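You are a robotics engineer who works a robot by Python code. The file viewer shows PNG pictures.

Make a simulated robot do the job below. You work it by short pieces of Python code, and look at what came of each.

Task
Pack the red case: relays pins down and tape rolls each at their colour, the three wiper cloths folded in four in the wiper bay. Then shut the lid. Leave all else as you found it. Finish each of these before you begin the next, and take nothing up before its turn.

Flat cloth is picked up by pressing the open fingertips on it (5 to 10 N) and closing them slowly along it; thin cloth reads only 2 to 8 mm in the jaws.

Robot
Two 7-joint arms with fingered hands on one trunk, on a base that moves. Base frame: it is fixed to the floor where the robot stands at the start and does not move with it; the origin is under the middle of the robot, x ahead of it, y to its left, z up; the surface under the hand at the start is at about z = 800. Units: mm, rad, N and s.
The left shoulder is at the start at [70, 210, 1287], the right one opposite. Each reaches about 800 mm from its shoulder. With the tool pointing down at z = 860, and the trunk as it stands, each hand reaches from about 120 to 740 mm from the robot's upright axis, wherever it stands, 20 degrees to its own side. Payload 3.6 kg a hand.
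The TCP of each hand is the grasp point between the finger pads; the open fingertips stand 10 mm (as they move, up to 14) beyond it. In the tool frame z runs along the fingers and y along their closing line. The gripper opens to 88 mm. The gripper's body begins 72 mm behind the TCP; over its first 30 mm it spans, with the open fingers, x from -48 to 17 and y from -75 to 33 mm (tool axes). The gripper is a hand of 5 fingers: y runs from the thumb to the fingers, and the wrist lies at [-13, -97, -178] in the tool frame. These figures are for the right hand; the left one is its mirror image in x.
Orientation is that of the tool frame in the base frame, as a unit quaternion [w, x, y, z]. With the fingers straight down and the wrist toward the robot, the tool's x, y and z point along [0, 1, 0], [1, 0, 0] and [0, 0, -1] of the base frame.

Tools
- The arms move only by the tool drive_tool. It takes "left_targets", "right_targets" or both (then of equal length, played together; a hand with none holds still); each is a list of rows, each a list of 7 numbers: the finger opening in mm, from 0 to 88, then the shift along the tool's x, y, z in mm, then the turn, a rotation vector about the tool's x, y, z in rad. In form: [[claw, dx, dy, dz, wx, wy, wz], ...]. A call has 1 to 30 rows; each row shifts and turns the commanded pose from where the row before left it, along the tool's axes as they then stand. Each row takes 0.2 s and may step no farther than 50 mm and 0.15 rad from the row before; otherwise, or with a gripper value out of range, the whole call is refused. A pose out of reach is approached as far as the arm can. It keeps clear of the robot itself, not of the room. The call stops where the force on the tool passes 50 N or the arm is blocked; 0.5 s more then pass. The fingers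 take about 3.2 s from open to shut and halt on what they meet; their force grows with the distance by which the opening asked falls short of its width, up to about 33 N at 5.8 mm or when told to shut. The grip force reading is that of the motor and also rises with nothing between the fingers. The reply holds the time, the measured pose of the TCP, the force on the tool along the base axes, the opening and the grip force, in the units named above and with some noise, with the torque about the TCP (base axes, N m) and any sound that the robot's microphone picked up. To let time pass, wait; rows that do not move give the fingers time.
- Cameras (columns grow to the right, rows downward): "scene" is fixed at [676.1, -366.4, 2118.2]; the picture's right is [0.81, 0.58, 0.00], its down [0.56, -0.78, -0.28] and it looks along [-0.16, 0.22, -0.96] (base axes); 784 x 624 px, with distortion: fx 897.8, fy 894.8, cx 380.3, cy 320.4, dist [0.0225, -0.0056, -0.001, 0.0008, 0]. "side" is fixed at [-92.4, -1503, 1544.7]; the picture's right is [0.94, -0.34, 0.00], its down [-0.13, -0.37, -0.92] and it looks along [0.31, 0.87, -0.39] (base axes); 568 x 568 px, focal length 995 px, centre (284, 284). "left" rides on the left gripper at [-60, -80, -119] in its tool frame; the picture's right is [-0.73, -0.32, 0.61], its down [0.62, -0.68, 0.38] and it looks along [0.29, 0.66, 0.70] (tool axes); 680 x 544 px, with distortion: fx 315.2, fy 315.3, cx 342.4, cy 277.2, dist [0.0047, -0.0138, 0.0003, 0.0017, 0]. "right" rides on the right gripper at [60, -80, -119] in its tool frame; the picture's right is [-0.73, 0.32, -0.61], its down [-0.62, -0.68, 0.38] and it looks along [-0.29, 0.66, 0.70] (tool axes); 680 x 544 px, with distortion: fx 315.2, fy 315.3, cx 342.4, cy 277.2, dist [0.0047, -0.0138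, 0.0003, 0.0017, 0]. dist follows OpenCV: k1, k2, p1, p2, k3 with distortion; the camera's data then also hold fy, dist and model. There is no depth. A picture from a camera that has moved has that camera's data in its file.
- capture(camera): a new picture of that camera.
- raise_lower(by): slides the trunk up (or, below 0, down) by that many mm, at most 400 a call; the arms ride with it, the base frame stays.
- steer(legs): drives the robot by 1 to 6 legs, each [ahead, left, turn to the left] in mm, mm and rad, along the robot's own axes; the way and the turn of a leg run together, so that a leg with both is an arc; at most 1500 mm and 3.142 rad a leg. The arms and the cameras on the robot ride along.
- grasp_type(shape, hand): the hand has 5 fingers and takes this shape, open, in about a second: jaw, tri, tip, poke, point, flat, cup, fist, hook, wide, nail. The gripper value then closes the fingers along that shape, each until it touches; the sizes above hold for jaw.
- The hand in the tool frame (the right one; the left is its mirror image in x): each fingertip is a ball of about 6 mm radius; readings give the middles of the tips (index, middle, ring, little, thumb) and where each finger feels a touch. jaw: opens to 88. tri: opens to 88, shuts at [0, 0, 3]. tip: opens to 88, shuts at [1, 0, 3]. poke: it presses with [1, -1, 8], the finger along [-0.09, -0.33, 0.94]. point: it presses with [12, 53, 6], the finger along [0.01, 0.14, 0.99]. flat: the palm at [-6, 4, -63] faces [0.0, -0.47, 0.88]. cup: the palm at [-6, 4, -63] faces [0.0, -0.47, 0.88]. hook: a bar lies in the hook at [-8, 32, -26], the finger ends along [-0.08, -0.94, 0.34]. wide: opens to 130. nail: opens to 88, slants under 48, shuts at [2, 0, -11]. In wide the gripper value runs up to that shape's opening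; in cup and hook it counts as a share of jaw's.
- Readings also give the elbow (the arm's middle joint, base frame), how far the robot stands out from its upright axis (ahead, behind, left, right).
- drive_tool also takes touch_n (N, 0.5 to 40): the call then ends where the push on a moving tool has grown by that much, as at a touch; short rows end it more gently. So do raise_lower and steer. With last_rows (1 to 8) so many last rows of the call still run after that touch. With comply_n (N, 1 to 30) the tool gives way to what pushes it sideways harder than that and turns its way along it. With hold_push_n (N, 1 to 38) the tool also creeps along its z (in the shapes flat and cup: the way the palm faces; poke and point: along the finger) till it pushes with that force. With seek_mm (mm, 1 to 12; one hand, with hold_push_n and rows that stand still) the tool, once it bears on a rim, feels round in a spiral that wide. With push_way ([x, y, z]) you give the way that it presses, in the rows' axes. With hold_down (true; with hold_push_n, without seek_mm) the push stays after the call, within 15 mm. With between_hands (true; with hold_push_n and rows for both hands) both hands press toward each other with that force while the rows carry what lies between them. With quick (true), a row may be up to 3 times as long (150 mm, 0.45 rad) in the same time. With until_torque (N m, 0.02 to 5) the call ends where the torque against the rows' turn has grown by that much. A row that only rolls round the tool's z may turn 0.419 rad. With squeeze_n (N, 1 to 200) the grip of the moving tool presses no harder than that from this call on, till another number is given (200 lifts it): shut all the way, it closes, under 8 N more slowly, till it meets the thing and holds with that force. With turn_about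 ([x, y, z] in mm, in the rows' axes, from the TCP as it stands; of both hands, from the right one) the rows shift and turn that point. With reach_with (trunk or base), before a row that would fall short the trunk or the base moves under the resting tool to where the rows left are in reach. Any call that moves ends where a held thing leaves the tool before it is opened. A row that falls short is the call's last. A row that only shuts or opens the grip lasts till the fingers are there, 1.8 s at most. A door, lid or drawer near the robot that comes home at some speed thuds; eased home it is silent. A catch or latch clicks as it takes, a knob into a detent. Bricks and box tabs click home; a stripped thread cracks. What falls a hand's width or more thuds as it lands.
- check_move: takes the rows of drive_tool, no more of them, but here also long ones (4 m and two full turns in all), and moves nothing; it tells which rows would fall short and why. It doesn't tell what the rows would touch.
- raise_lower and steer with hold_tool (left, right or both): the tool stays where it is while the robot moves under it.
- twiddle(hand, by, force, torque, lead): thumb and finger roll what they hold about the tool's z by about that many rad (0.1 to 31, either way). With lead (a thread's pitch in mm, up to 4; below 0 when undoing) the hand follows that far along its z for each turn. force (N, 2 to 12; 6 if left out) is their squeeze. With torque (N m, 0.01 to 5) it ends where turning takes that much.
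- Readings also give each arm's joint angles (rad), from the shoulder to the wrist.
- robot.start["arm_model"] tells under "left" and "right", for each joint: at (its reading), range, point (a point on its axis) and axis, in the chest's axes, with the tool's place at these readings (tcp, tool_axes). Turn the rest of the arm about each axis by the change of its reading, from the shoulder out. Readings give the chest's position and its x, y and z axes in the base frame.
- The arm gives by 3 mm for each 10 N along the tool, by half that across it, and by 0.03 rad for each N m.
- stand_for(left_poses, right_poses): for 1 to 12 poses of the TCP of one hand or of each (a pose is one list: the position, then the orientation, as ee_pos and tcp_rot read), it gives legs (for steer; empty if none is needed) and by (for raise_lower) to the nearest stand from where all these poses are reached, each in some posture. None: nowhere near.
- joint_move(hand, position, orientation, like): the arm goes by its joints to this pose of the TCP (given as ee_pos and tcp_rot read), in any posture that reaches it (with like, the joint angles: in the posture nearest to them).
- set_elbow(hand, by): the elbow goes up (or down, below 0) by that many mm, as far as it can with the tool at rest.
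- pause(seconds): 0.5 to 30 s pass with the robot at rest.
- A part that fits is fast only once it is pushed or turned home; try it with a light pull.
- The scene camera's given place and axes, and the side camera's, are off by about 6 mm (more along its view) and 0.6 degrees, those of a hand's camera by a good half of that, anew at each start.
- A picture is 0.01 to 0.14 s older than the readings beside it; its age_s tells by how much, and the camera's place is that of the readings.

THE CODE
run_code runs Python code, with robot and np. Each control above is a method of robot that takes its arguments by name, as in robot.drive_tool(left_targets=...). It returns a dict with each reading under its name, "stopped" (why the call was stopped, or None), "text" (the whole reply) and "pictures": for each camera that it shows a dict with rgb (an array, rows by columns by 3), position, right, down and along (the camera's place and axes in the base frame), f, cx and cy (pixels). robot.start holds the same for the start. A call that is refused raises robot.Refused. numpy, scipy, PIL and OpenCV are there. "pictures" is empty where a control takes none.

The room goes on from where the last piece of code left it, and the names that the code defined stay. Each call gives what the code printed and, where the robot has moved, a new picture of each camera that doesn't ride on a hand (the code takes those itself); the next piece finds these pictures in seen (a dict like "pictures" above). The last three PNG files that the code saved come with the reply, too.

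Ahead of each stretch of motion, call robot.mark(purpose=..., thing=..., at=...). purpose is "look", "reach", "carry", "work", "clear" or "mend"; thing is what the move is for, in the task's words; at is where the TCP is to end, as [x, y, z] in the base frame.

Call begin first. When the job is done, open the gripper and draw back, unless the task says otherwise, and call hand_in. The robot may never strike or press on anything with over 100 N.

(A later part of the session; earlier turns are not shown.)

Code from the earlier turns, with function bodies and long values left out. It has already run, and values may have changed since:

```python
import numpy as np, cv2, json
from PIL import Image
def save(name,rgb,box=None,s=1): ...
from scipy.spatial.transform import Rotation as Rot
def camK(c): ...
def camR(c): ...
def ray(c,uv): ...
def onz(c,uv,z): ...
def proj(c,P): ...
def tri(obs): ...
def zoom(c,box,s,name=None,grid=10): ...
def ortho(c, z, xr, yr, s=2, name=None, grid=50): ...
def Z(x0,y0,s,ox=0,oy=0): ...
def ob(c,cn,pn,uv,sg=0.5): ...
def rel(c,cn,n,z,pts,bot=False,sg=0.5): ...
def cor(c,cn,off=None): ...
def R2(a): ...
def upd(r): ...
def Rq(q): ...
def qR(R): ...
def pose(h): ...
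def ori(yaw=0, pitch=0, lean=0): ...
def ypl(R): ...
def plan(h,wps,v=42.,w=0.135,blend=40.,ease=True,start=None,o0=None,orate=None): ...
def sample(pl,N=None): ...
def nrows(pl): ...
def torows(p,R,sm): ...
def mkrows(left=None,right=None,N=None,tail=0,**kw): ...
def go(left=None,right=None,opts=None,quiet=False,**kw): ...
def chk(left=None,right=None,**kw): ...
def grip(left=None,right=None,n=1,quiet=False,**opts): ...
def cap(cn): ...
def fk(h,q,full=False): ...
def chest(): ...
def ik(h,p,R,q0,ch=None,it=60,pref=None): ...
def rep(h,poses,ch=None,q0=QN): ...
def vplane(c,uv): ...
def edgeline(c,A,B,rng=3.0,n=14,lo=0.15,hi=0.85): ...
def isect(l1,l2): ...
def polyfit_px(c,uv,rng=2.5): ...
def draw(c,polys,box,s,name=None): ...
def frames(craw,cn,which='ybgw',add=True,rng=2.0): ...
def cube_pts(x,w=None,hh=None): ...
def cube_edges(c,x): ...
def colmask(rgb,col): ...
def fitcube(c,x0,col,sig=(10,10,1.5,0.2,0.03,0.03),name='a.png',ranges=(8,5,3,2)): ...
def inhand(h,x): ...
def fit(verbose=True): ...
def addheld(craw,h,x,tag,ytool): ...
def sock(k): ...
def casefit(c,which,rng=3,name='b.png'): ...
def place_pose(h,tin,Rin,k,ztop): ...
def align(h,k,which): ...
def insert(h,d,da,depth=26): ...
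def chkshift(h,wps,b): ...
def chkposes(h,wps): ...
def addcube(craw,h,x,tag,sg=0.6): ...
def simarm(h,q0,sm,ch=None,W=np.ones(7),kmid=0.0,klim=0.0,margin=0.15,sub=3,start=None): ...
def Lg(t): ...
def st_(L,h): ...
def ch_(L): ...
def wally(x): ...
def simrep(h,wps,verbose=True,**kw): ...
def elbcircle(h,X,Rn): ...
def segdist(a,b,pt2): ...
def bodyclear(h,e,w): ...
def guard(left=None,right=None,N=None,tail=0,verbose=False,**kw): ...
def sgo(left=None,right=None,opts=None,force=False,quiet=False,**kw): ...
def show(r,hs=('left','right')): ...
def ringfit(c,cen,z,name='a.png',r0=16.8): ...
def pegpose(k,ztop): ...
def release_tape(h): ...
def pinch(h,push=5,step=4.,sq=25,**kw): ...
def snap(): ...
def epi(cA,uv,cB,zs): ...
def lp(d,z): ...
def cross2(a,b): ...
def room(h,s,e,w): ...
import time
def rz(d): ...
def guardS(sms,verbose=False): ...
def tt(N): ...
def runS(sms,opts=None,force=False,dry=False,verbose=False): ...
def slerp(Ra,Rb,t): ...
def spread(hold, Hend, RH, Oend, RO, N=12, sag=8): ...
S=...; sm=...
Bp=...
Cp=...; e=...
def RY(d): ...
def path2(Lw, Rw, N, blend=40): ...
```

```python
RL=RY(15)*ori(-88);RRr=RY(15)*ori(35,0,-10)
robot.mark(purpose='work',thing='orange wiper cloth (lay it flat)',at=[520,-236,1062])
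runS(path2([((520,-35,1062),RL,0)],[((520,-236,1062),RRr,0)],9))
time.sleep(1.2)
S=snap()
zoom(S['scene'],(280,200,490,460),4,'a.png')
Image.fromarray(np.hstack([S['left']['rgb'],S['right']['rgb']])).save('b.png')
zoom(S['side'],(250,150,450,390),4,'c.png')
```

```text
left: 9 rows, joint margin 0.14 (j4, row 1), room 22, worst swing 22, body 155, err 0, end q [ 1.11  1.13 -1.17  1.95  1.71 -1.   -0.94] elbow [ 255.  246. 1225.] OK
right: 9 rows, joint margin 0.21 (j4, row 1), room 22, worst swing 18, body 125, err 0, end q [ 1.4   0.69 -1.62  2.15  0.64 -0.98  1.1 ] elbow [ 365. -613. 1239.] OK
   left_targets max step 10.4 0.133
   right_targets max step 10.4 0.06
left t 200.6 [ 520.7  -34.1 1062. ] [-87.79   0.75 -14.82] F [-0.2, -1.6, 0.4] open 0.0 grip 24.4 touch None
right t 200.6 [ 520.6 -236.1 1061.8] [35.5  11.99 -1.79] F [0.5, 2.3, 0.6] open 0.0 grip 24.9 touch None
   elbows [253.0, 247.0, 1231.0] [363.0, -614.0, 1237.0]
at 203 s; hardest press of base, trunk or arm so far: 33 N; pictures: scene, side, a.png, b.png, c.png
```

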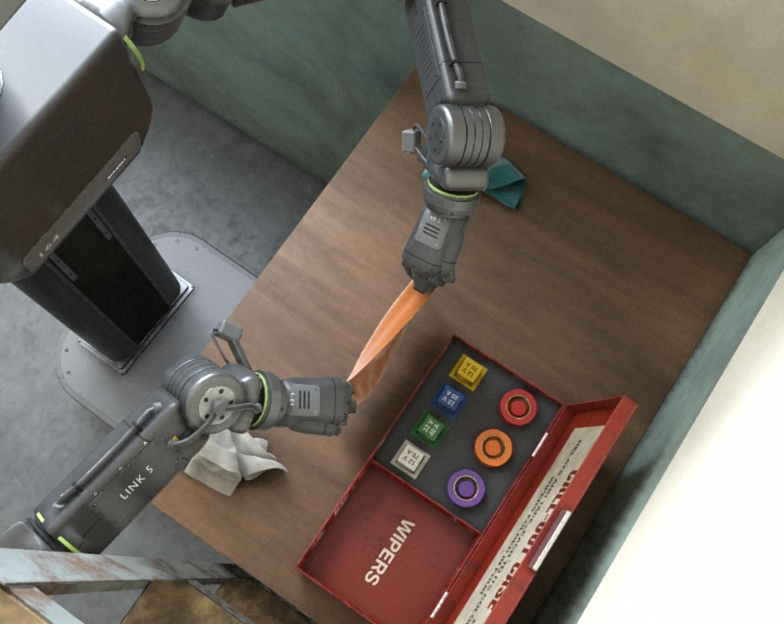

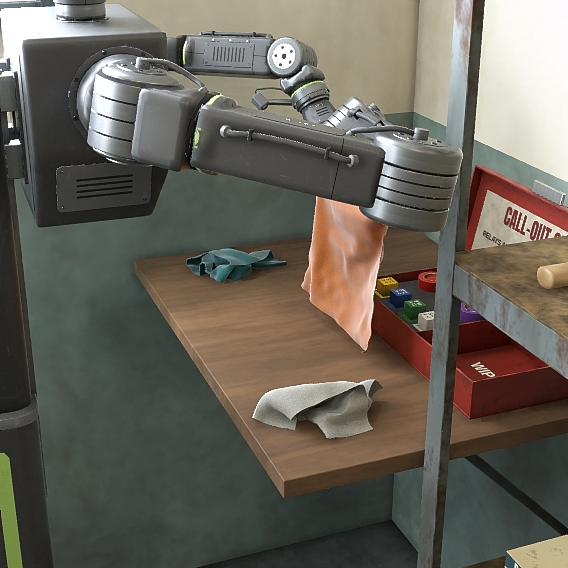

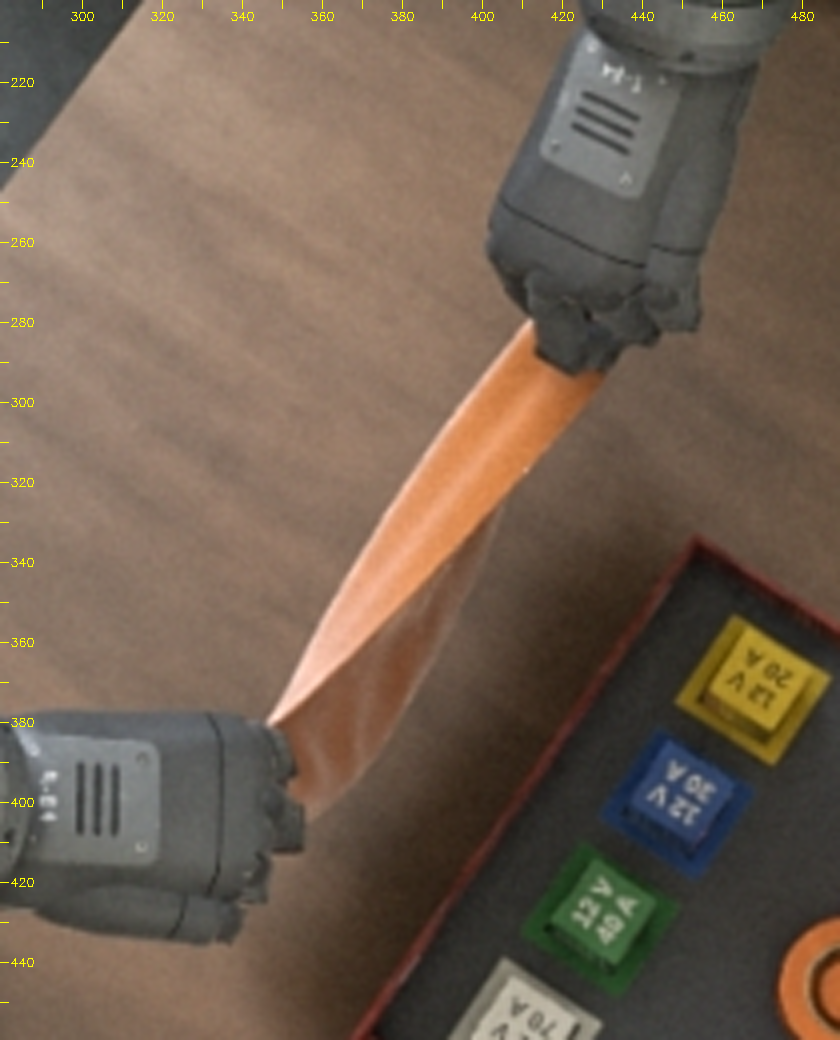

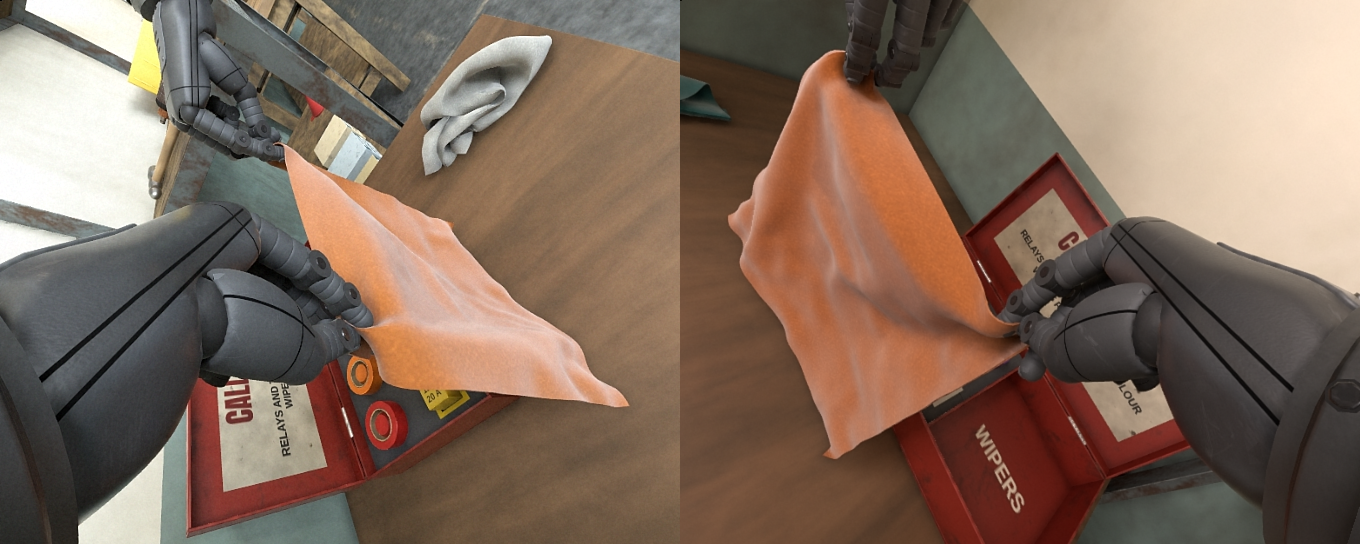

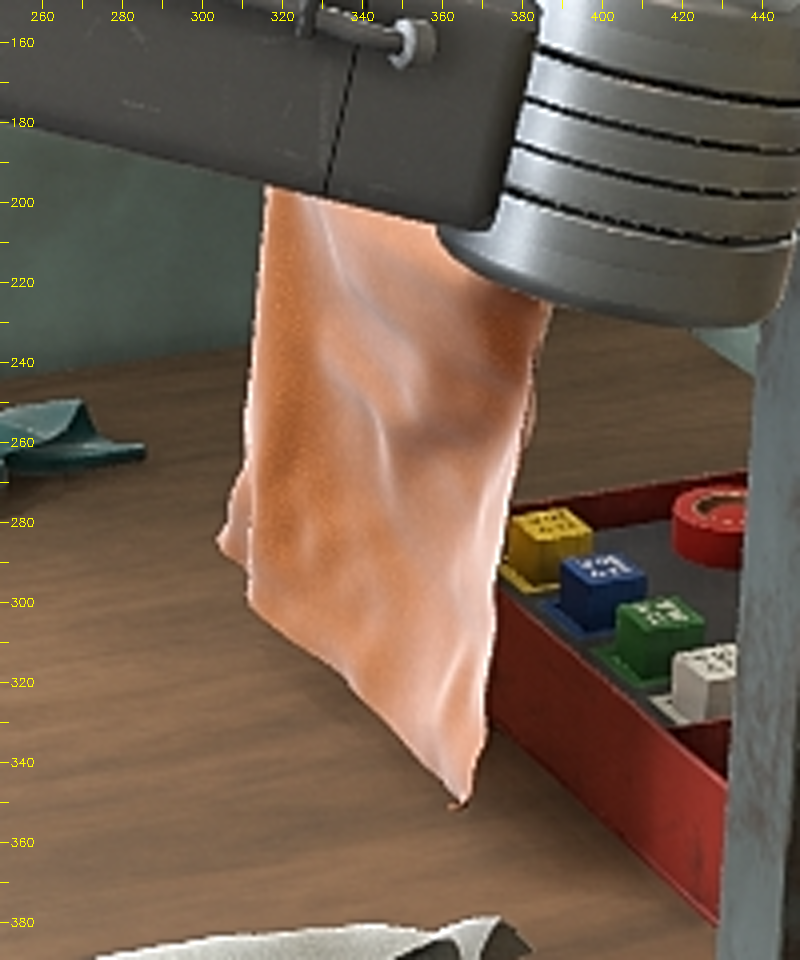

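```python
Bp,e=tri([(S['side'],np.array([303.8,284.5])),(S['right'],np.array([48.,217.])),(S['left'],np.array([628.,405.]))]);print('B',Bp,e)
Cp,e=tri([(S['side'],np.array([365.5,350.5])),(S['right'],np.array([155.,459.])),(S['left'],np.array([449.,223.]))]);print('C',Cp,e)
print(epi(S['side'],(311.5,300),S['right'],[820,830,840,850]))
zoom(S['left'],(270,130,640,420),3,'a.png',grid=20)
zoom(S['right'],(30,30,380,470),2.5,'b.png',grid=20)
```

```text
B [488.90417458  20.05664502 843.04009781] [array([-1.3,  0.5]), array([ 4.8, -0.8]), array([ 0.9, -1.8])]
C [ 504.2818633  -228.68324193  827.96402374] [array([1.4, 0.6]), array([-3.5, -1.9]), array([-1. , -1.1])]
{820: (array([499.,   2., 820.]), array([ 67., 245.])), 830: (array([491., -19., 830.]), array([ 64., 256.])), 840: (array([483., -40., 840.]), array([ 61., 269.])), 850: (array([475., -61., 850.]), array([ 57., 283.]))}
at 203 s; hardest press of base, trunk or arm so far: 33 N; pictures: a.png, b.png
```

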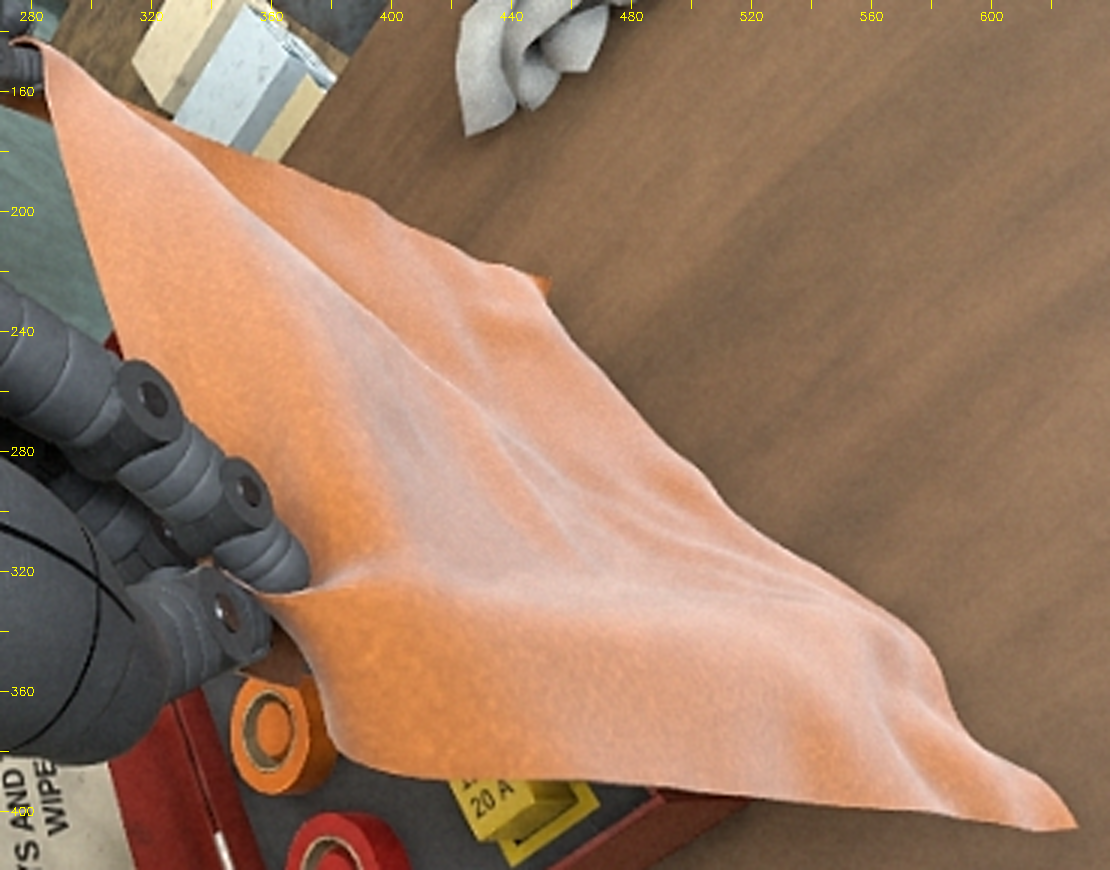

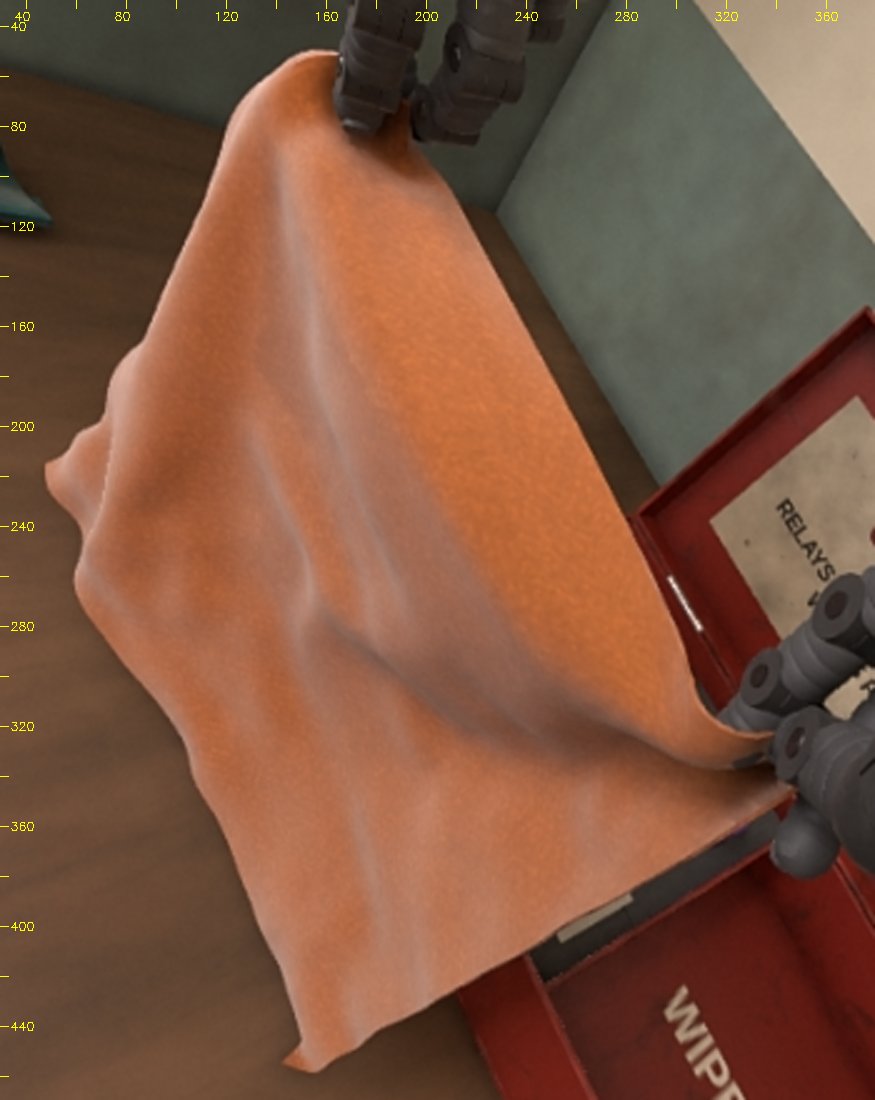

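```python
Lw=[((516,-35,1016),RL,0),((460,-35,988),RL,0),((392,-35,925),RL,0),((335,-35,868),RL,0)]
Rw=[((516,-236,1028),RRr,0),((455,-236,1000),RRr,0),((384,-236,935),RRr,0),((324,-236,876),RRr,0)]
robot.mark(purpose='work',thing='orange wiper cloth (lay its lower half flat for the first fold)',at=[324,-236,876])
runS(path2(Lw,Rw,16,blend=25))
time.sleep(0.6)
S=snap()
ortho(S['scene'],802,(260,600),(-320,100),2.5,'a.png')
Image.fromarray(np.hstack([S['left']['rgb'],S['right']['rgb']])).save('b.png')
zoom(S['side'],(200,220,420,400),4.5,'c.png')
```

```text
left: 16 rows, joint margin 0.28 (j4, row 13), room 19, worst swing 19, body 155, err 0, end q [ 0.57  1.33 -1.48  2.22  0.97 -0.38 -0.68] elbow [ 169.  271. 1202.] OK
right: 16 rows, joint margin 0.17 (j4, row 10), room 23, worst swing -11, body 41, err 0, end q [ 0.74  0.66 -1.91  2.28 -0.34 -1.18  1.42] elbow [ 282. -608. 1089.] OK
   left_targets max step 19.9 0.003
   right_targets max step 19.9 0.005
left t 206.8 [334.2 -34.4 868.6] [-88.24   0.7  -15.16] F [-0.6, -2.2, 1.3] open 0.0 grip 24.6 touch None
right t 206.8 [ 324.1 -236.   875.4] [36.15 12.57 -1.37] F [1.3, 2.5, 0.1] open 0.0 grip 24.6 touch None
   elbows [164.0, 270.0, 1202.0] [280.0, -610.0, 1089.0]
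at 207 s; hardest press of base, trunk or arm so far: 33 N; pictures: scene, side, a.png, b.png, c.png
```

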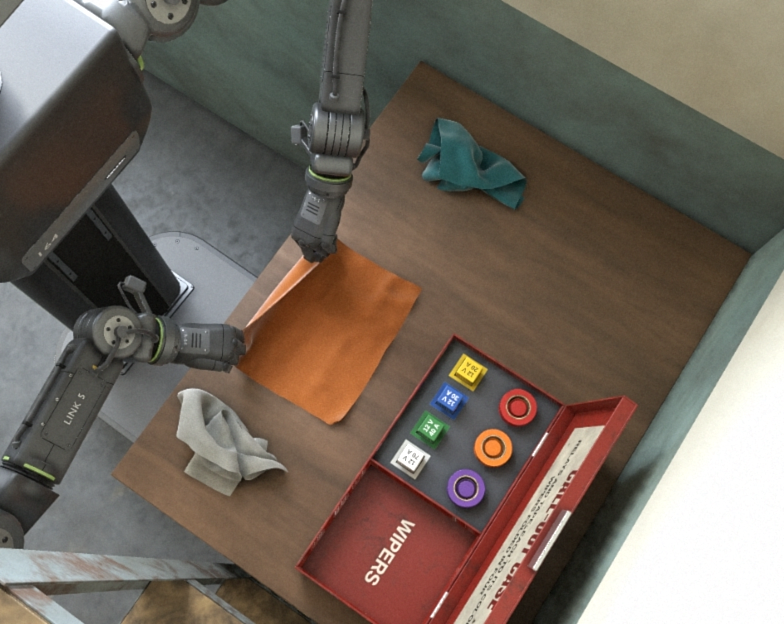

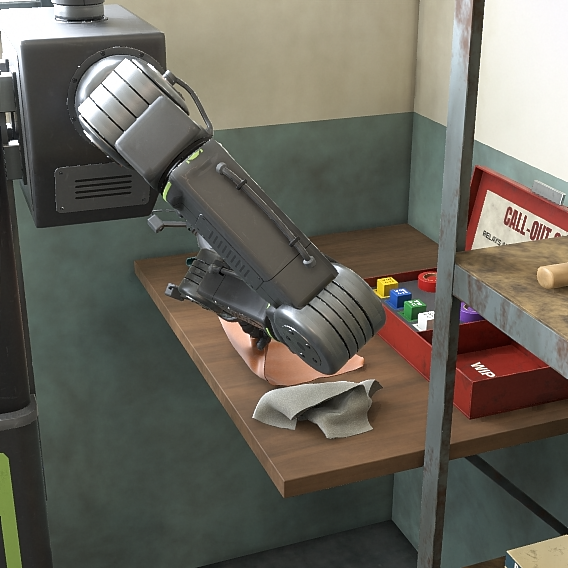

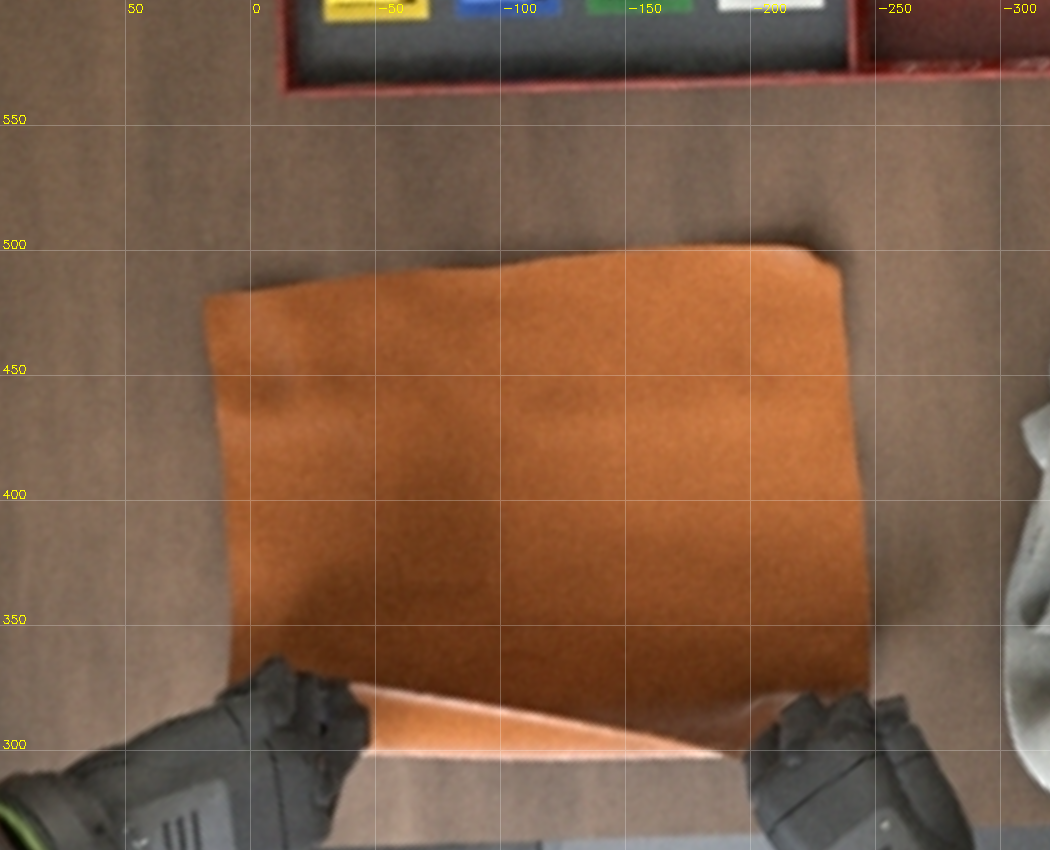

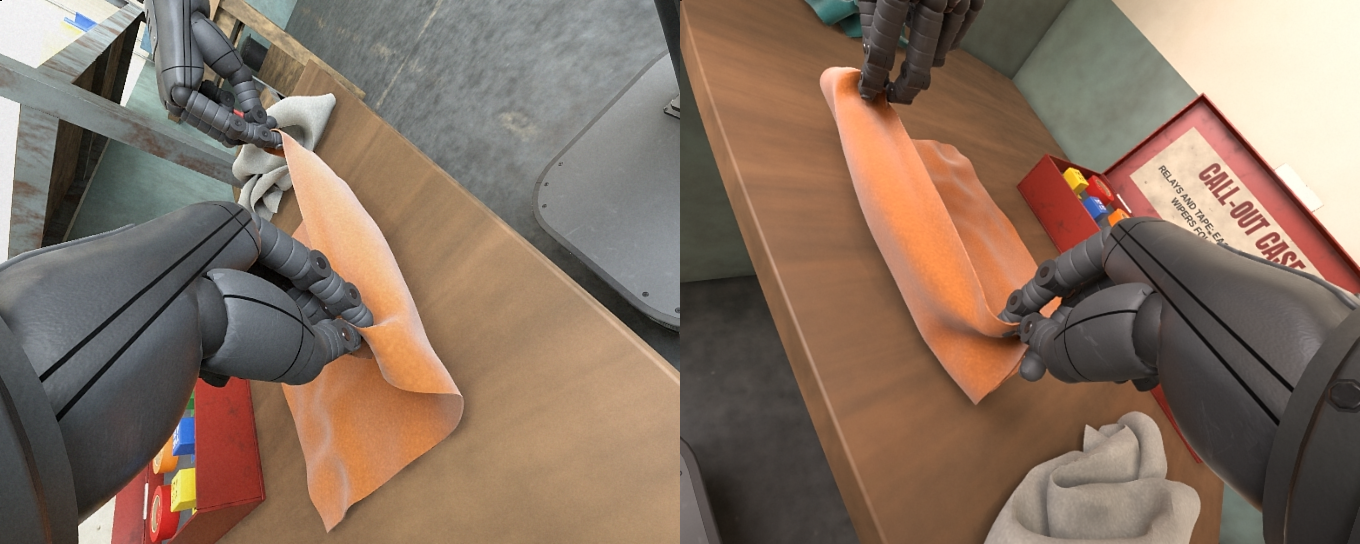

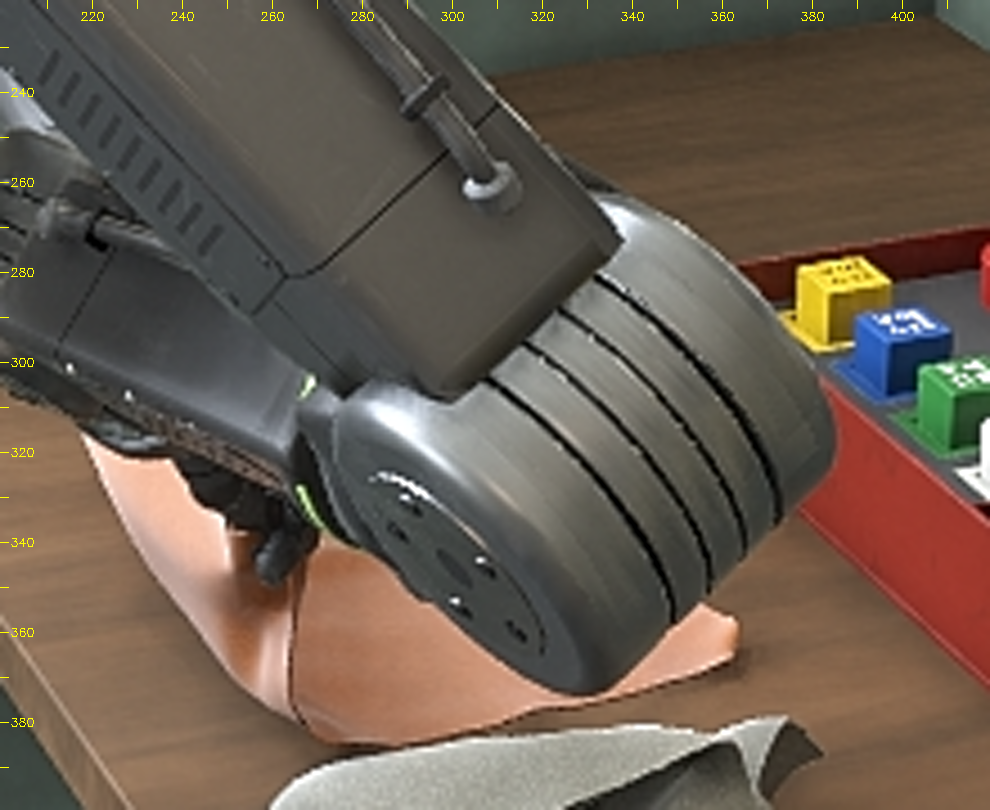

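```python
RL2=RY(-10)*ori(-85);RR2=RY(-10)*ori(15,0,0)
Lw=[((375,-33,880),slerp(RL,RL2,.3),0),((425,-31,858),slerp(RL,RL2,.7),0),((453,-29,822),RL2,0)]
Rw=[((382,-231,886),slerp(RRr,RR2,.3),0),((448,-225,862),slerp(RRr,RR2,.7),0),((485,-222,822),RR2,0)]
robot.mark(purpose='work',thing='orange wiper cloth (first fold)',at=[485,-222,822])
runS(path2(Lw,Rw,12,blend=30))
time.sleep(0.5)
S=snap()
ortho(S['scene'],805,(260,600),(-320,100),2.5,'a.png')
Image.fromarray(np.hstack([S['left']['rgb'],S['right']['rgb']])).save('b.png')
zoom(S['side'],(200,220,420,400),4.5,'c.png')
```

```text
left: 12 rows, joint margin 0.31 (j4, row 1), room 21, worst swing 21, body 133, err 0, end q [ 0.79  0.89 -1.38  1.46  1.85 -0.91 -1.19] elbow [ 267.  199. 1137.] OK
right: 12 rows, joint margin 0.22 (j6, row 3), room 50, worst swing -10, body 48, err 0, end q [ 0.94  0.37 -1.68  1.62  0.48 -1.08  1.3 ] elbow [ 350. -525. 1109.] OK
   left_targets max step 14.4 0.044
   right_targets max step 17.2 0.053
left t 209.6 [453.7 -28.7 820.9] [-85.03  -1.12   9.95] F [-0.2, -1.1, 0.3] open 0.0 grip 24.9 touch None
right t 209.6 [ 485.8 -223.2  821.9] [14.88 -9.82 -2.43] F [-0.1, 1.0, 0.1] open 0.0 grip 25.2 touch None
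   elbows [269.0, 201.0, 1141.0] [348.0, -527.0, 1106.0]
at 210 s; hardest press of base, trunk or arm so far: 33 N; pictures: scene, side, a.png, b.png, c.png
```

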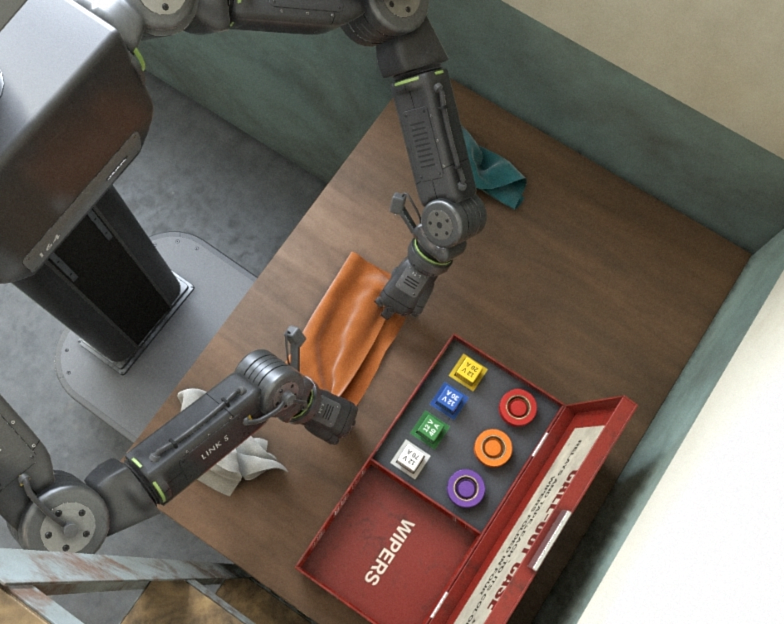

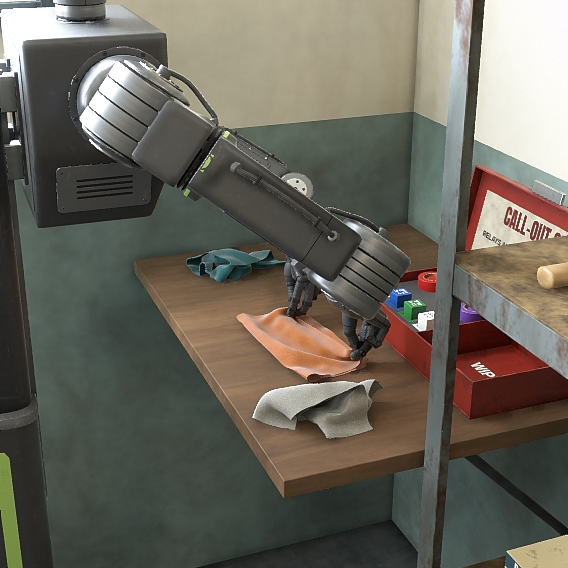

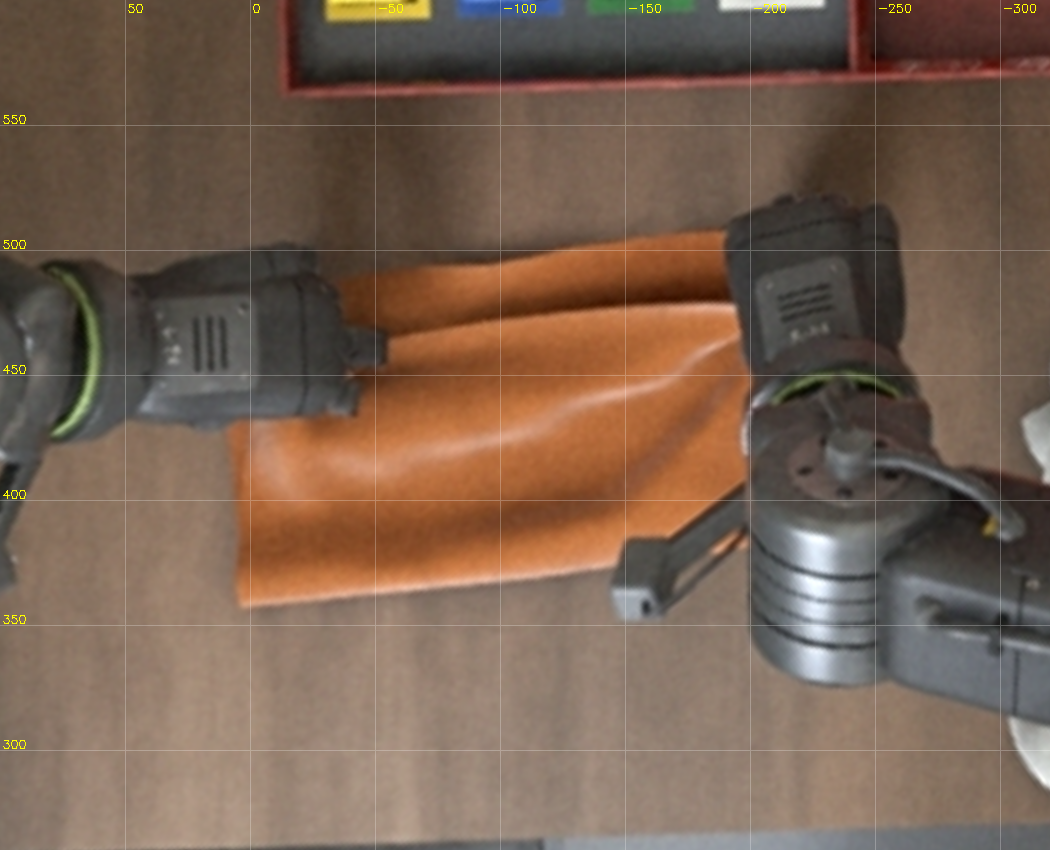

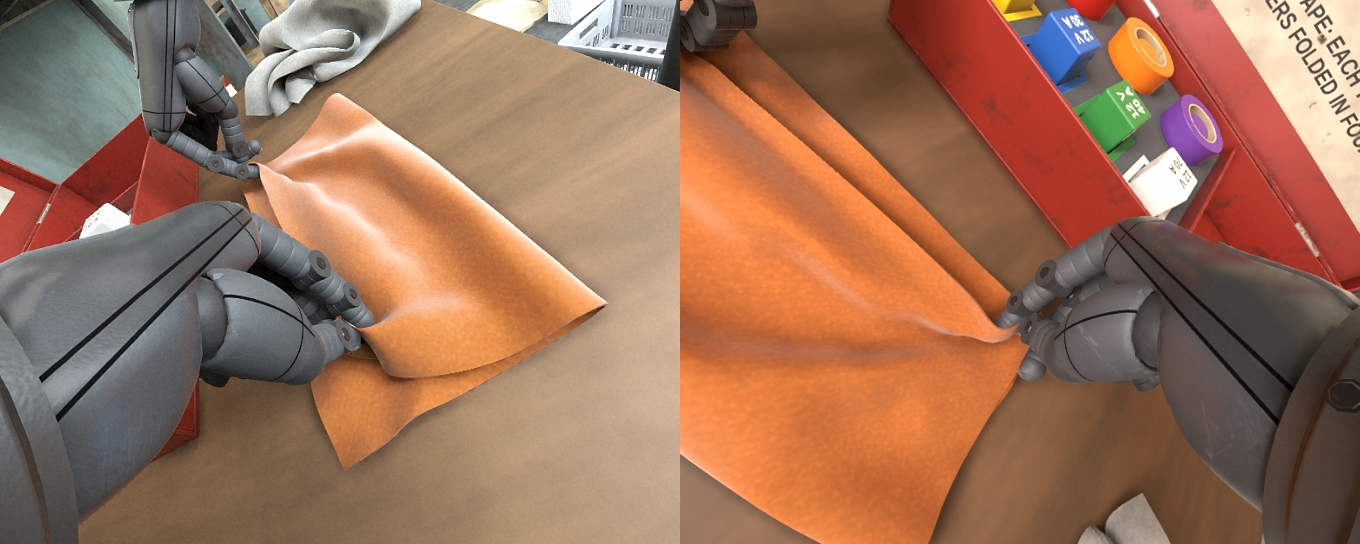

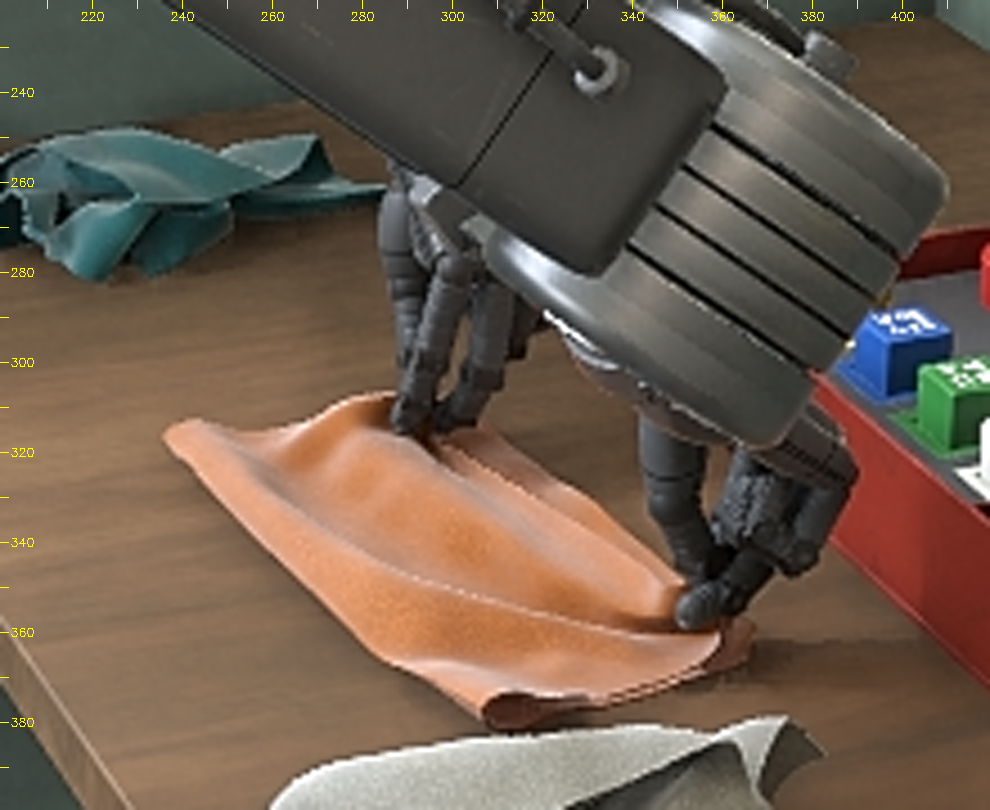

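```python
robot.mark(purpose='clear',thing='orange wiper cloth (first fold made)',at=[420,0,885])
pl,Rl=pose('left');pr,Rr=pose('right')
sgo(left=[(pl+[4,2,0],Rl,26)],right=[(pr+[4,0,0],Rr,26)],N=1,quiet=True)
grip(left=26,right=26,n=2,quiet=True)
pl,Rl=pose('left');pr,Rr=pose('right')
Lw=[(pl+[4,4,45],Rl,34),((420,0,885),ori(-85),36)]
Rw=[(pr+[6,0,50],Rr,34),((345,-385,940),ori(20,0,-10),36)]
sgo(left=Lw,right=Rw,blend=25)
S=snap()
ortho(S['scene'],805,(260,600),(-320,100),2.5,'a.png')
Image.fromarray(np.hstack([S['left']['rgb'],S['right']['rgb']])).save('b.png')
zoom(S['side'],(200,220,420,400),4.5,'c.png')
```

```text
left: 1 rows, joint margin 0.51 (j6, row 1), room 95, worst swing 95, body 133, err 0, end q [ 0.82  0.88 -1.41  1.45  1.87 -0.91 -1.21] elbow [ 273.  199. 1140.] OK
right: 1 rows, joint margin 0.33 (j6, row 1), room 49, worst swing 2, body 83, err 0, end q [ 0.93  0.37 -1.66  1.61  0.48 -1.09  1.28] elbow [ 350. -524. 1107.] OK
   elbows [270.0, 200.0, 1141.0] [349.0, -526.0, 1106.0]
left: 8 rows, joint margin 0.47 (j6, row 3), room 36, worst swing 36, body 134, err 0, end q [ 0.81  1.2  -1.4   1.88  1.76 -0.75 -1.12] elbow [ 215.  255. 1193.] OK
right: 8 rows, joint margin 0.00 (j4, row 7), room 42, worst swing -13, body 86, err 10, end q [ 0.96  1.28 -1.81  2.51  0.15 -0.89  1.41] elbow [ 205. -726. 1214.] NOT OK
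right hand would fall short: row 8 (row 8: joint 4 at its end (1 is at the shoulder); short by 13.0 mm and 0.017 rad; the last pose is in reach with the trunk moved by 50.0 mm; with reach_with the robot looks for a place from which the rows are in reach)
Traceback (most recent call last):
  File "code90", line 8, in <module>
    sgo(left=Lw,right=Rw,blend=25)
    ~~~^^^^^^^^^^^^^^^^^^^^^^^^^^^
  File "code38", line 41, in sgo
    if not(ok or force): raise RuntimeError('not moved')
                         ^^^^^^^^^^^^^^^^^^^^^^^^^^^^^^^
RuntimeError: not moved
at 211 s; hardest press of base, trunk or arm so far: 33 N; pictures: scene, side
```

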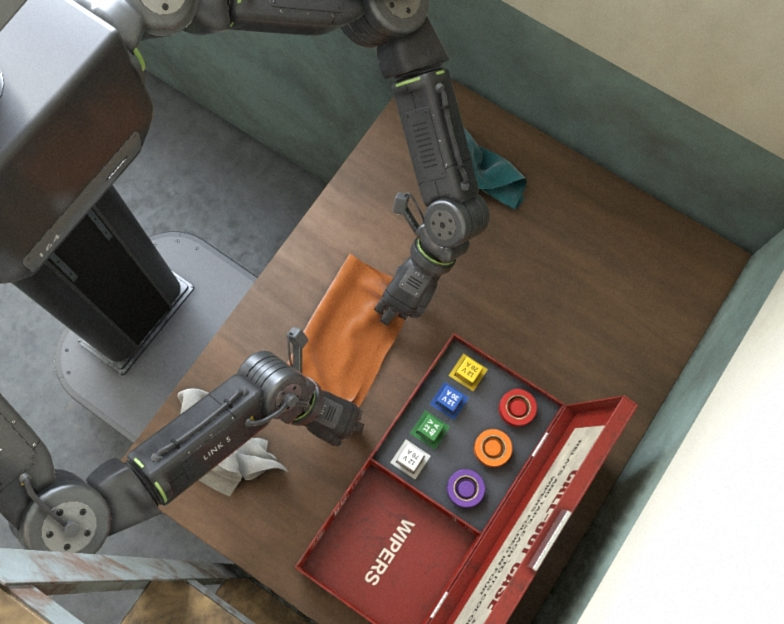

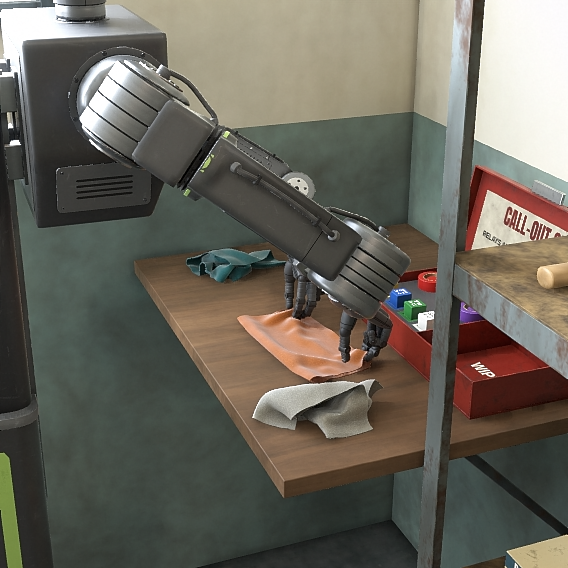

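```python
Rw=[(pr+[6,0,55],Rr,34),((385,-375,900),ori(20,0,-10),36)]
sgo(left=Lw,right=Rw,blend=25)
S=snap()
ortho(S['scene'],805,(260,600),(-320,100),2.5,'a.png')
Image.fromarray(np.hstack([S['left']['rgb'],S['right']['rgb']])).save('b.png')
ortho(S['left'],805,(300,560),(-280,80),2.5,'c.png')
```

```text
left: 8 rows, joint margin 0.47 (j6, row 3), room 36, worst swing 36, body 134, err 0, end q [ 0.81  1.2  -1.4   1.88  1.76 -0.75 -1.12] elbow [ 215.  255. 1193.] OK
right: 8 rows, joint margin 0.18 (j4, row 8), room 39, worst swing -12, body 86, err 0, end q [ 0.84  1.15 -1.68  2.33  0.18 -0.84  1.36] elbow [ 226. -708. 1181.] OK
left t 213.7 [4.211e+02 1.000e-01 8.848e+02] [-85.07  -0.24   0.22] F [0.3, -0.1, 0.4] open 36.4 grip 0.1 touch None
right t 213.7 [ 385.6 -375.8  900.5] [20.2  -0.05 -9.9 ] F [1.1, 0.1, -0.3] open 35.0 grip 0.1 touch None
   elbows [213.0, 254.0, 1193.0] [227.0, -709.0, 1182.9]
at 214 s; hardest press of base, trunk or arm so far: 33 N; pictures: scene, side, a.png, b.png, c.png
```

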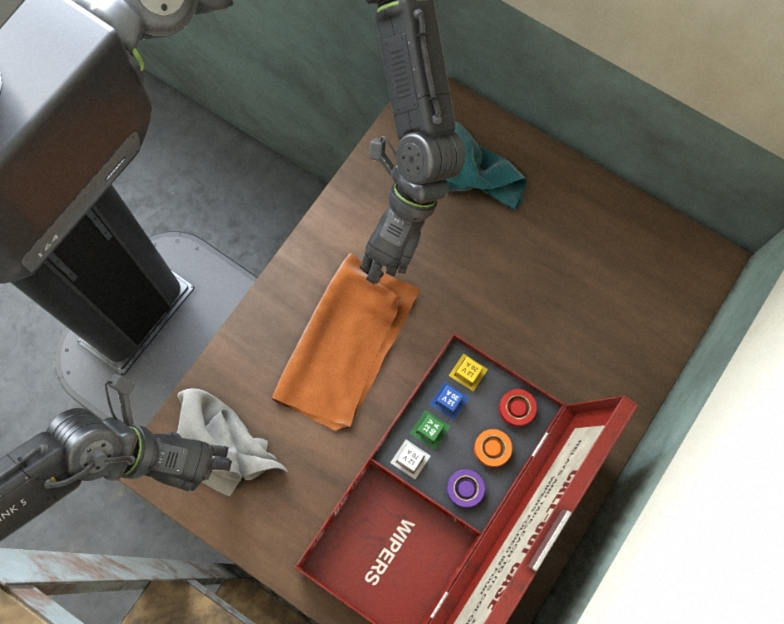

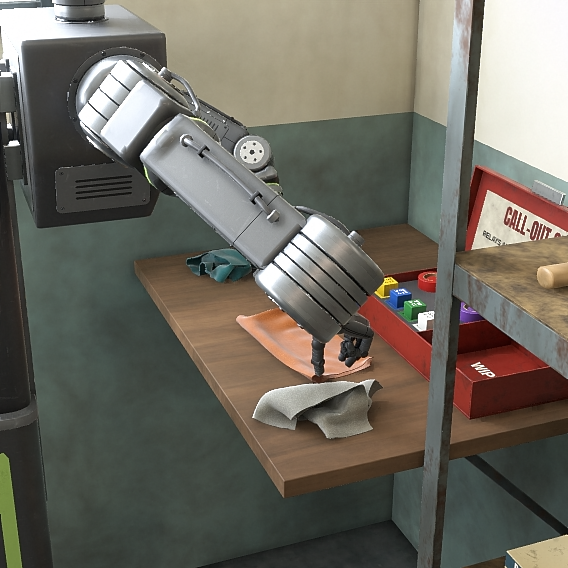

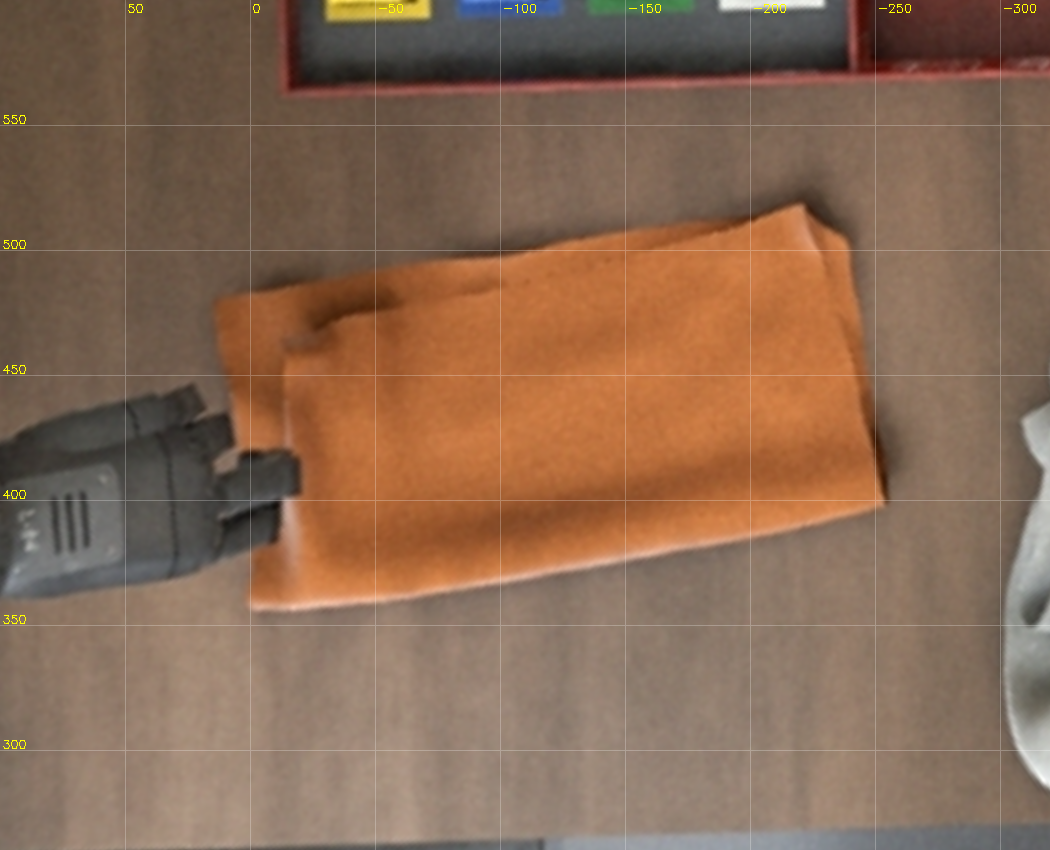

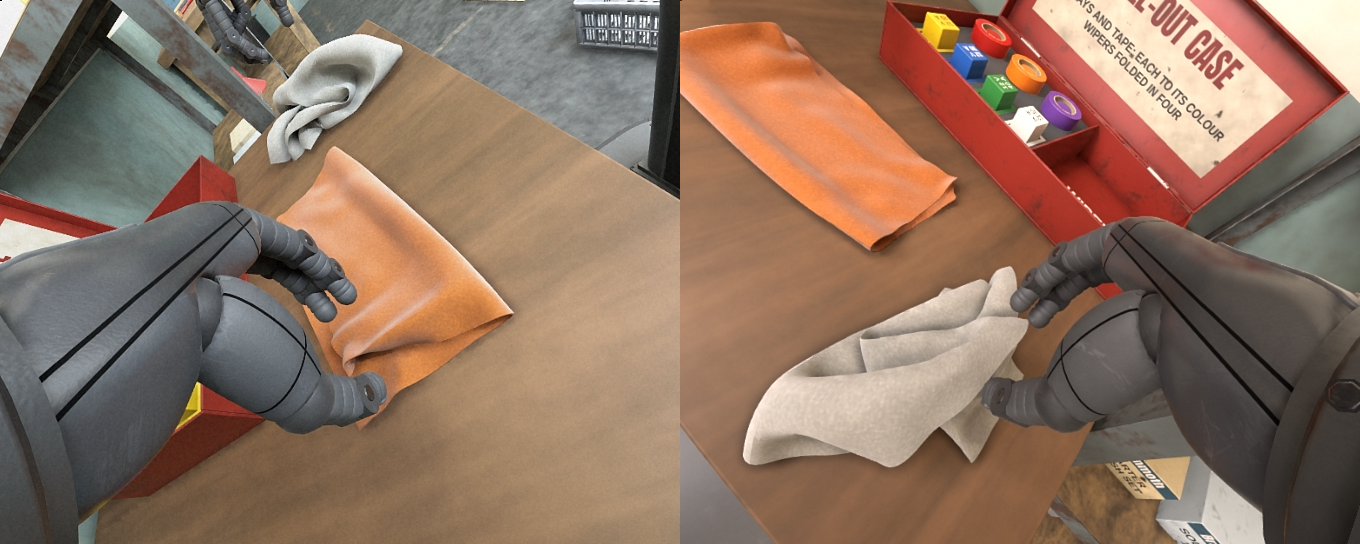

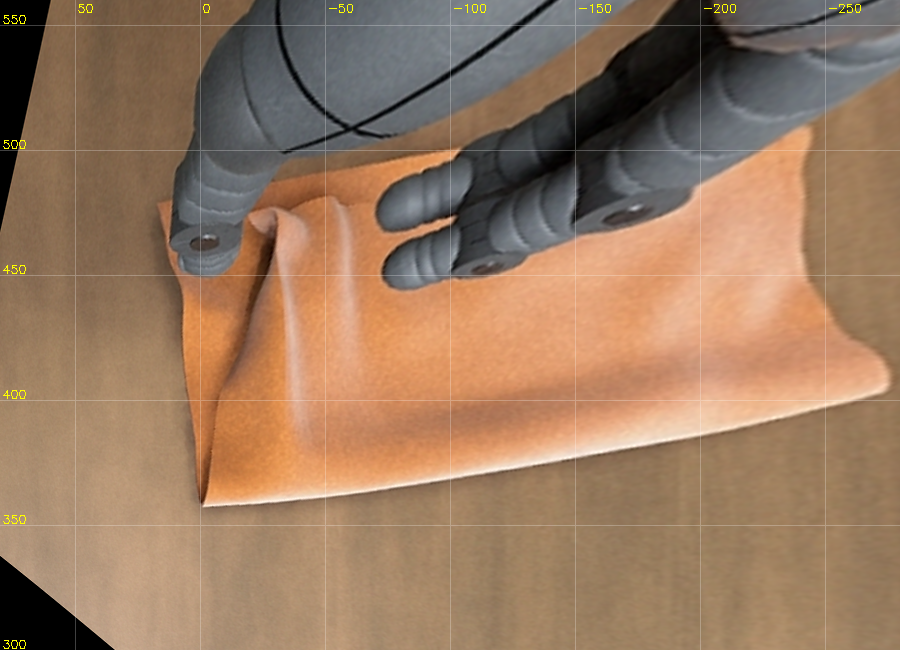

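```python
zoom(S['left'],(300,280,520,440),5,'a.png',grid=20)
zoom(S['right'],(30,0,190,110),6,'b.png',grid=20)
zoom(S['scene'],(335,245,430,335),10,'c.png',grid=10)
```

```text
at 214 s; hardest press of base, trunk or arm so far: 33 N; pictures: a.png, b.png, c.png
```

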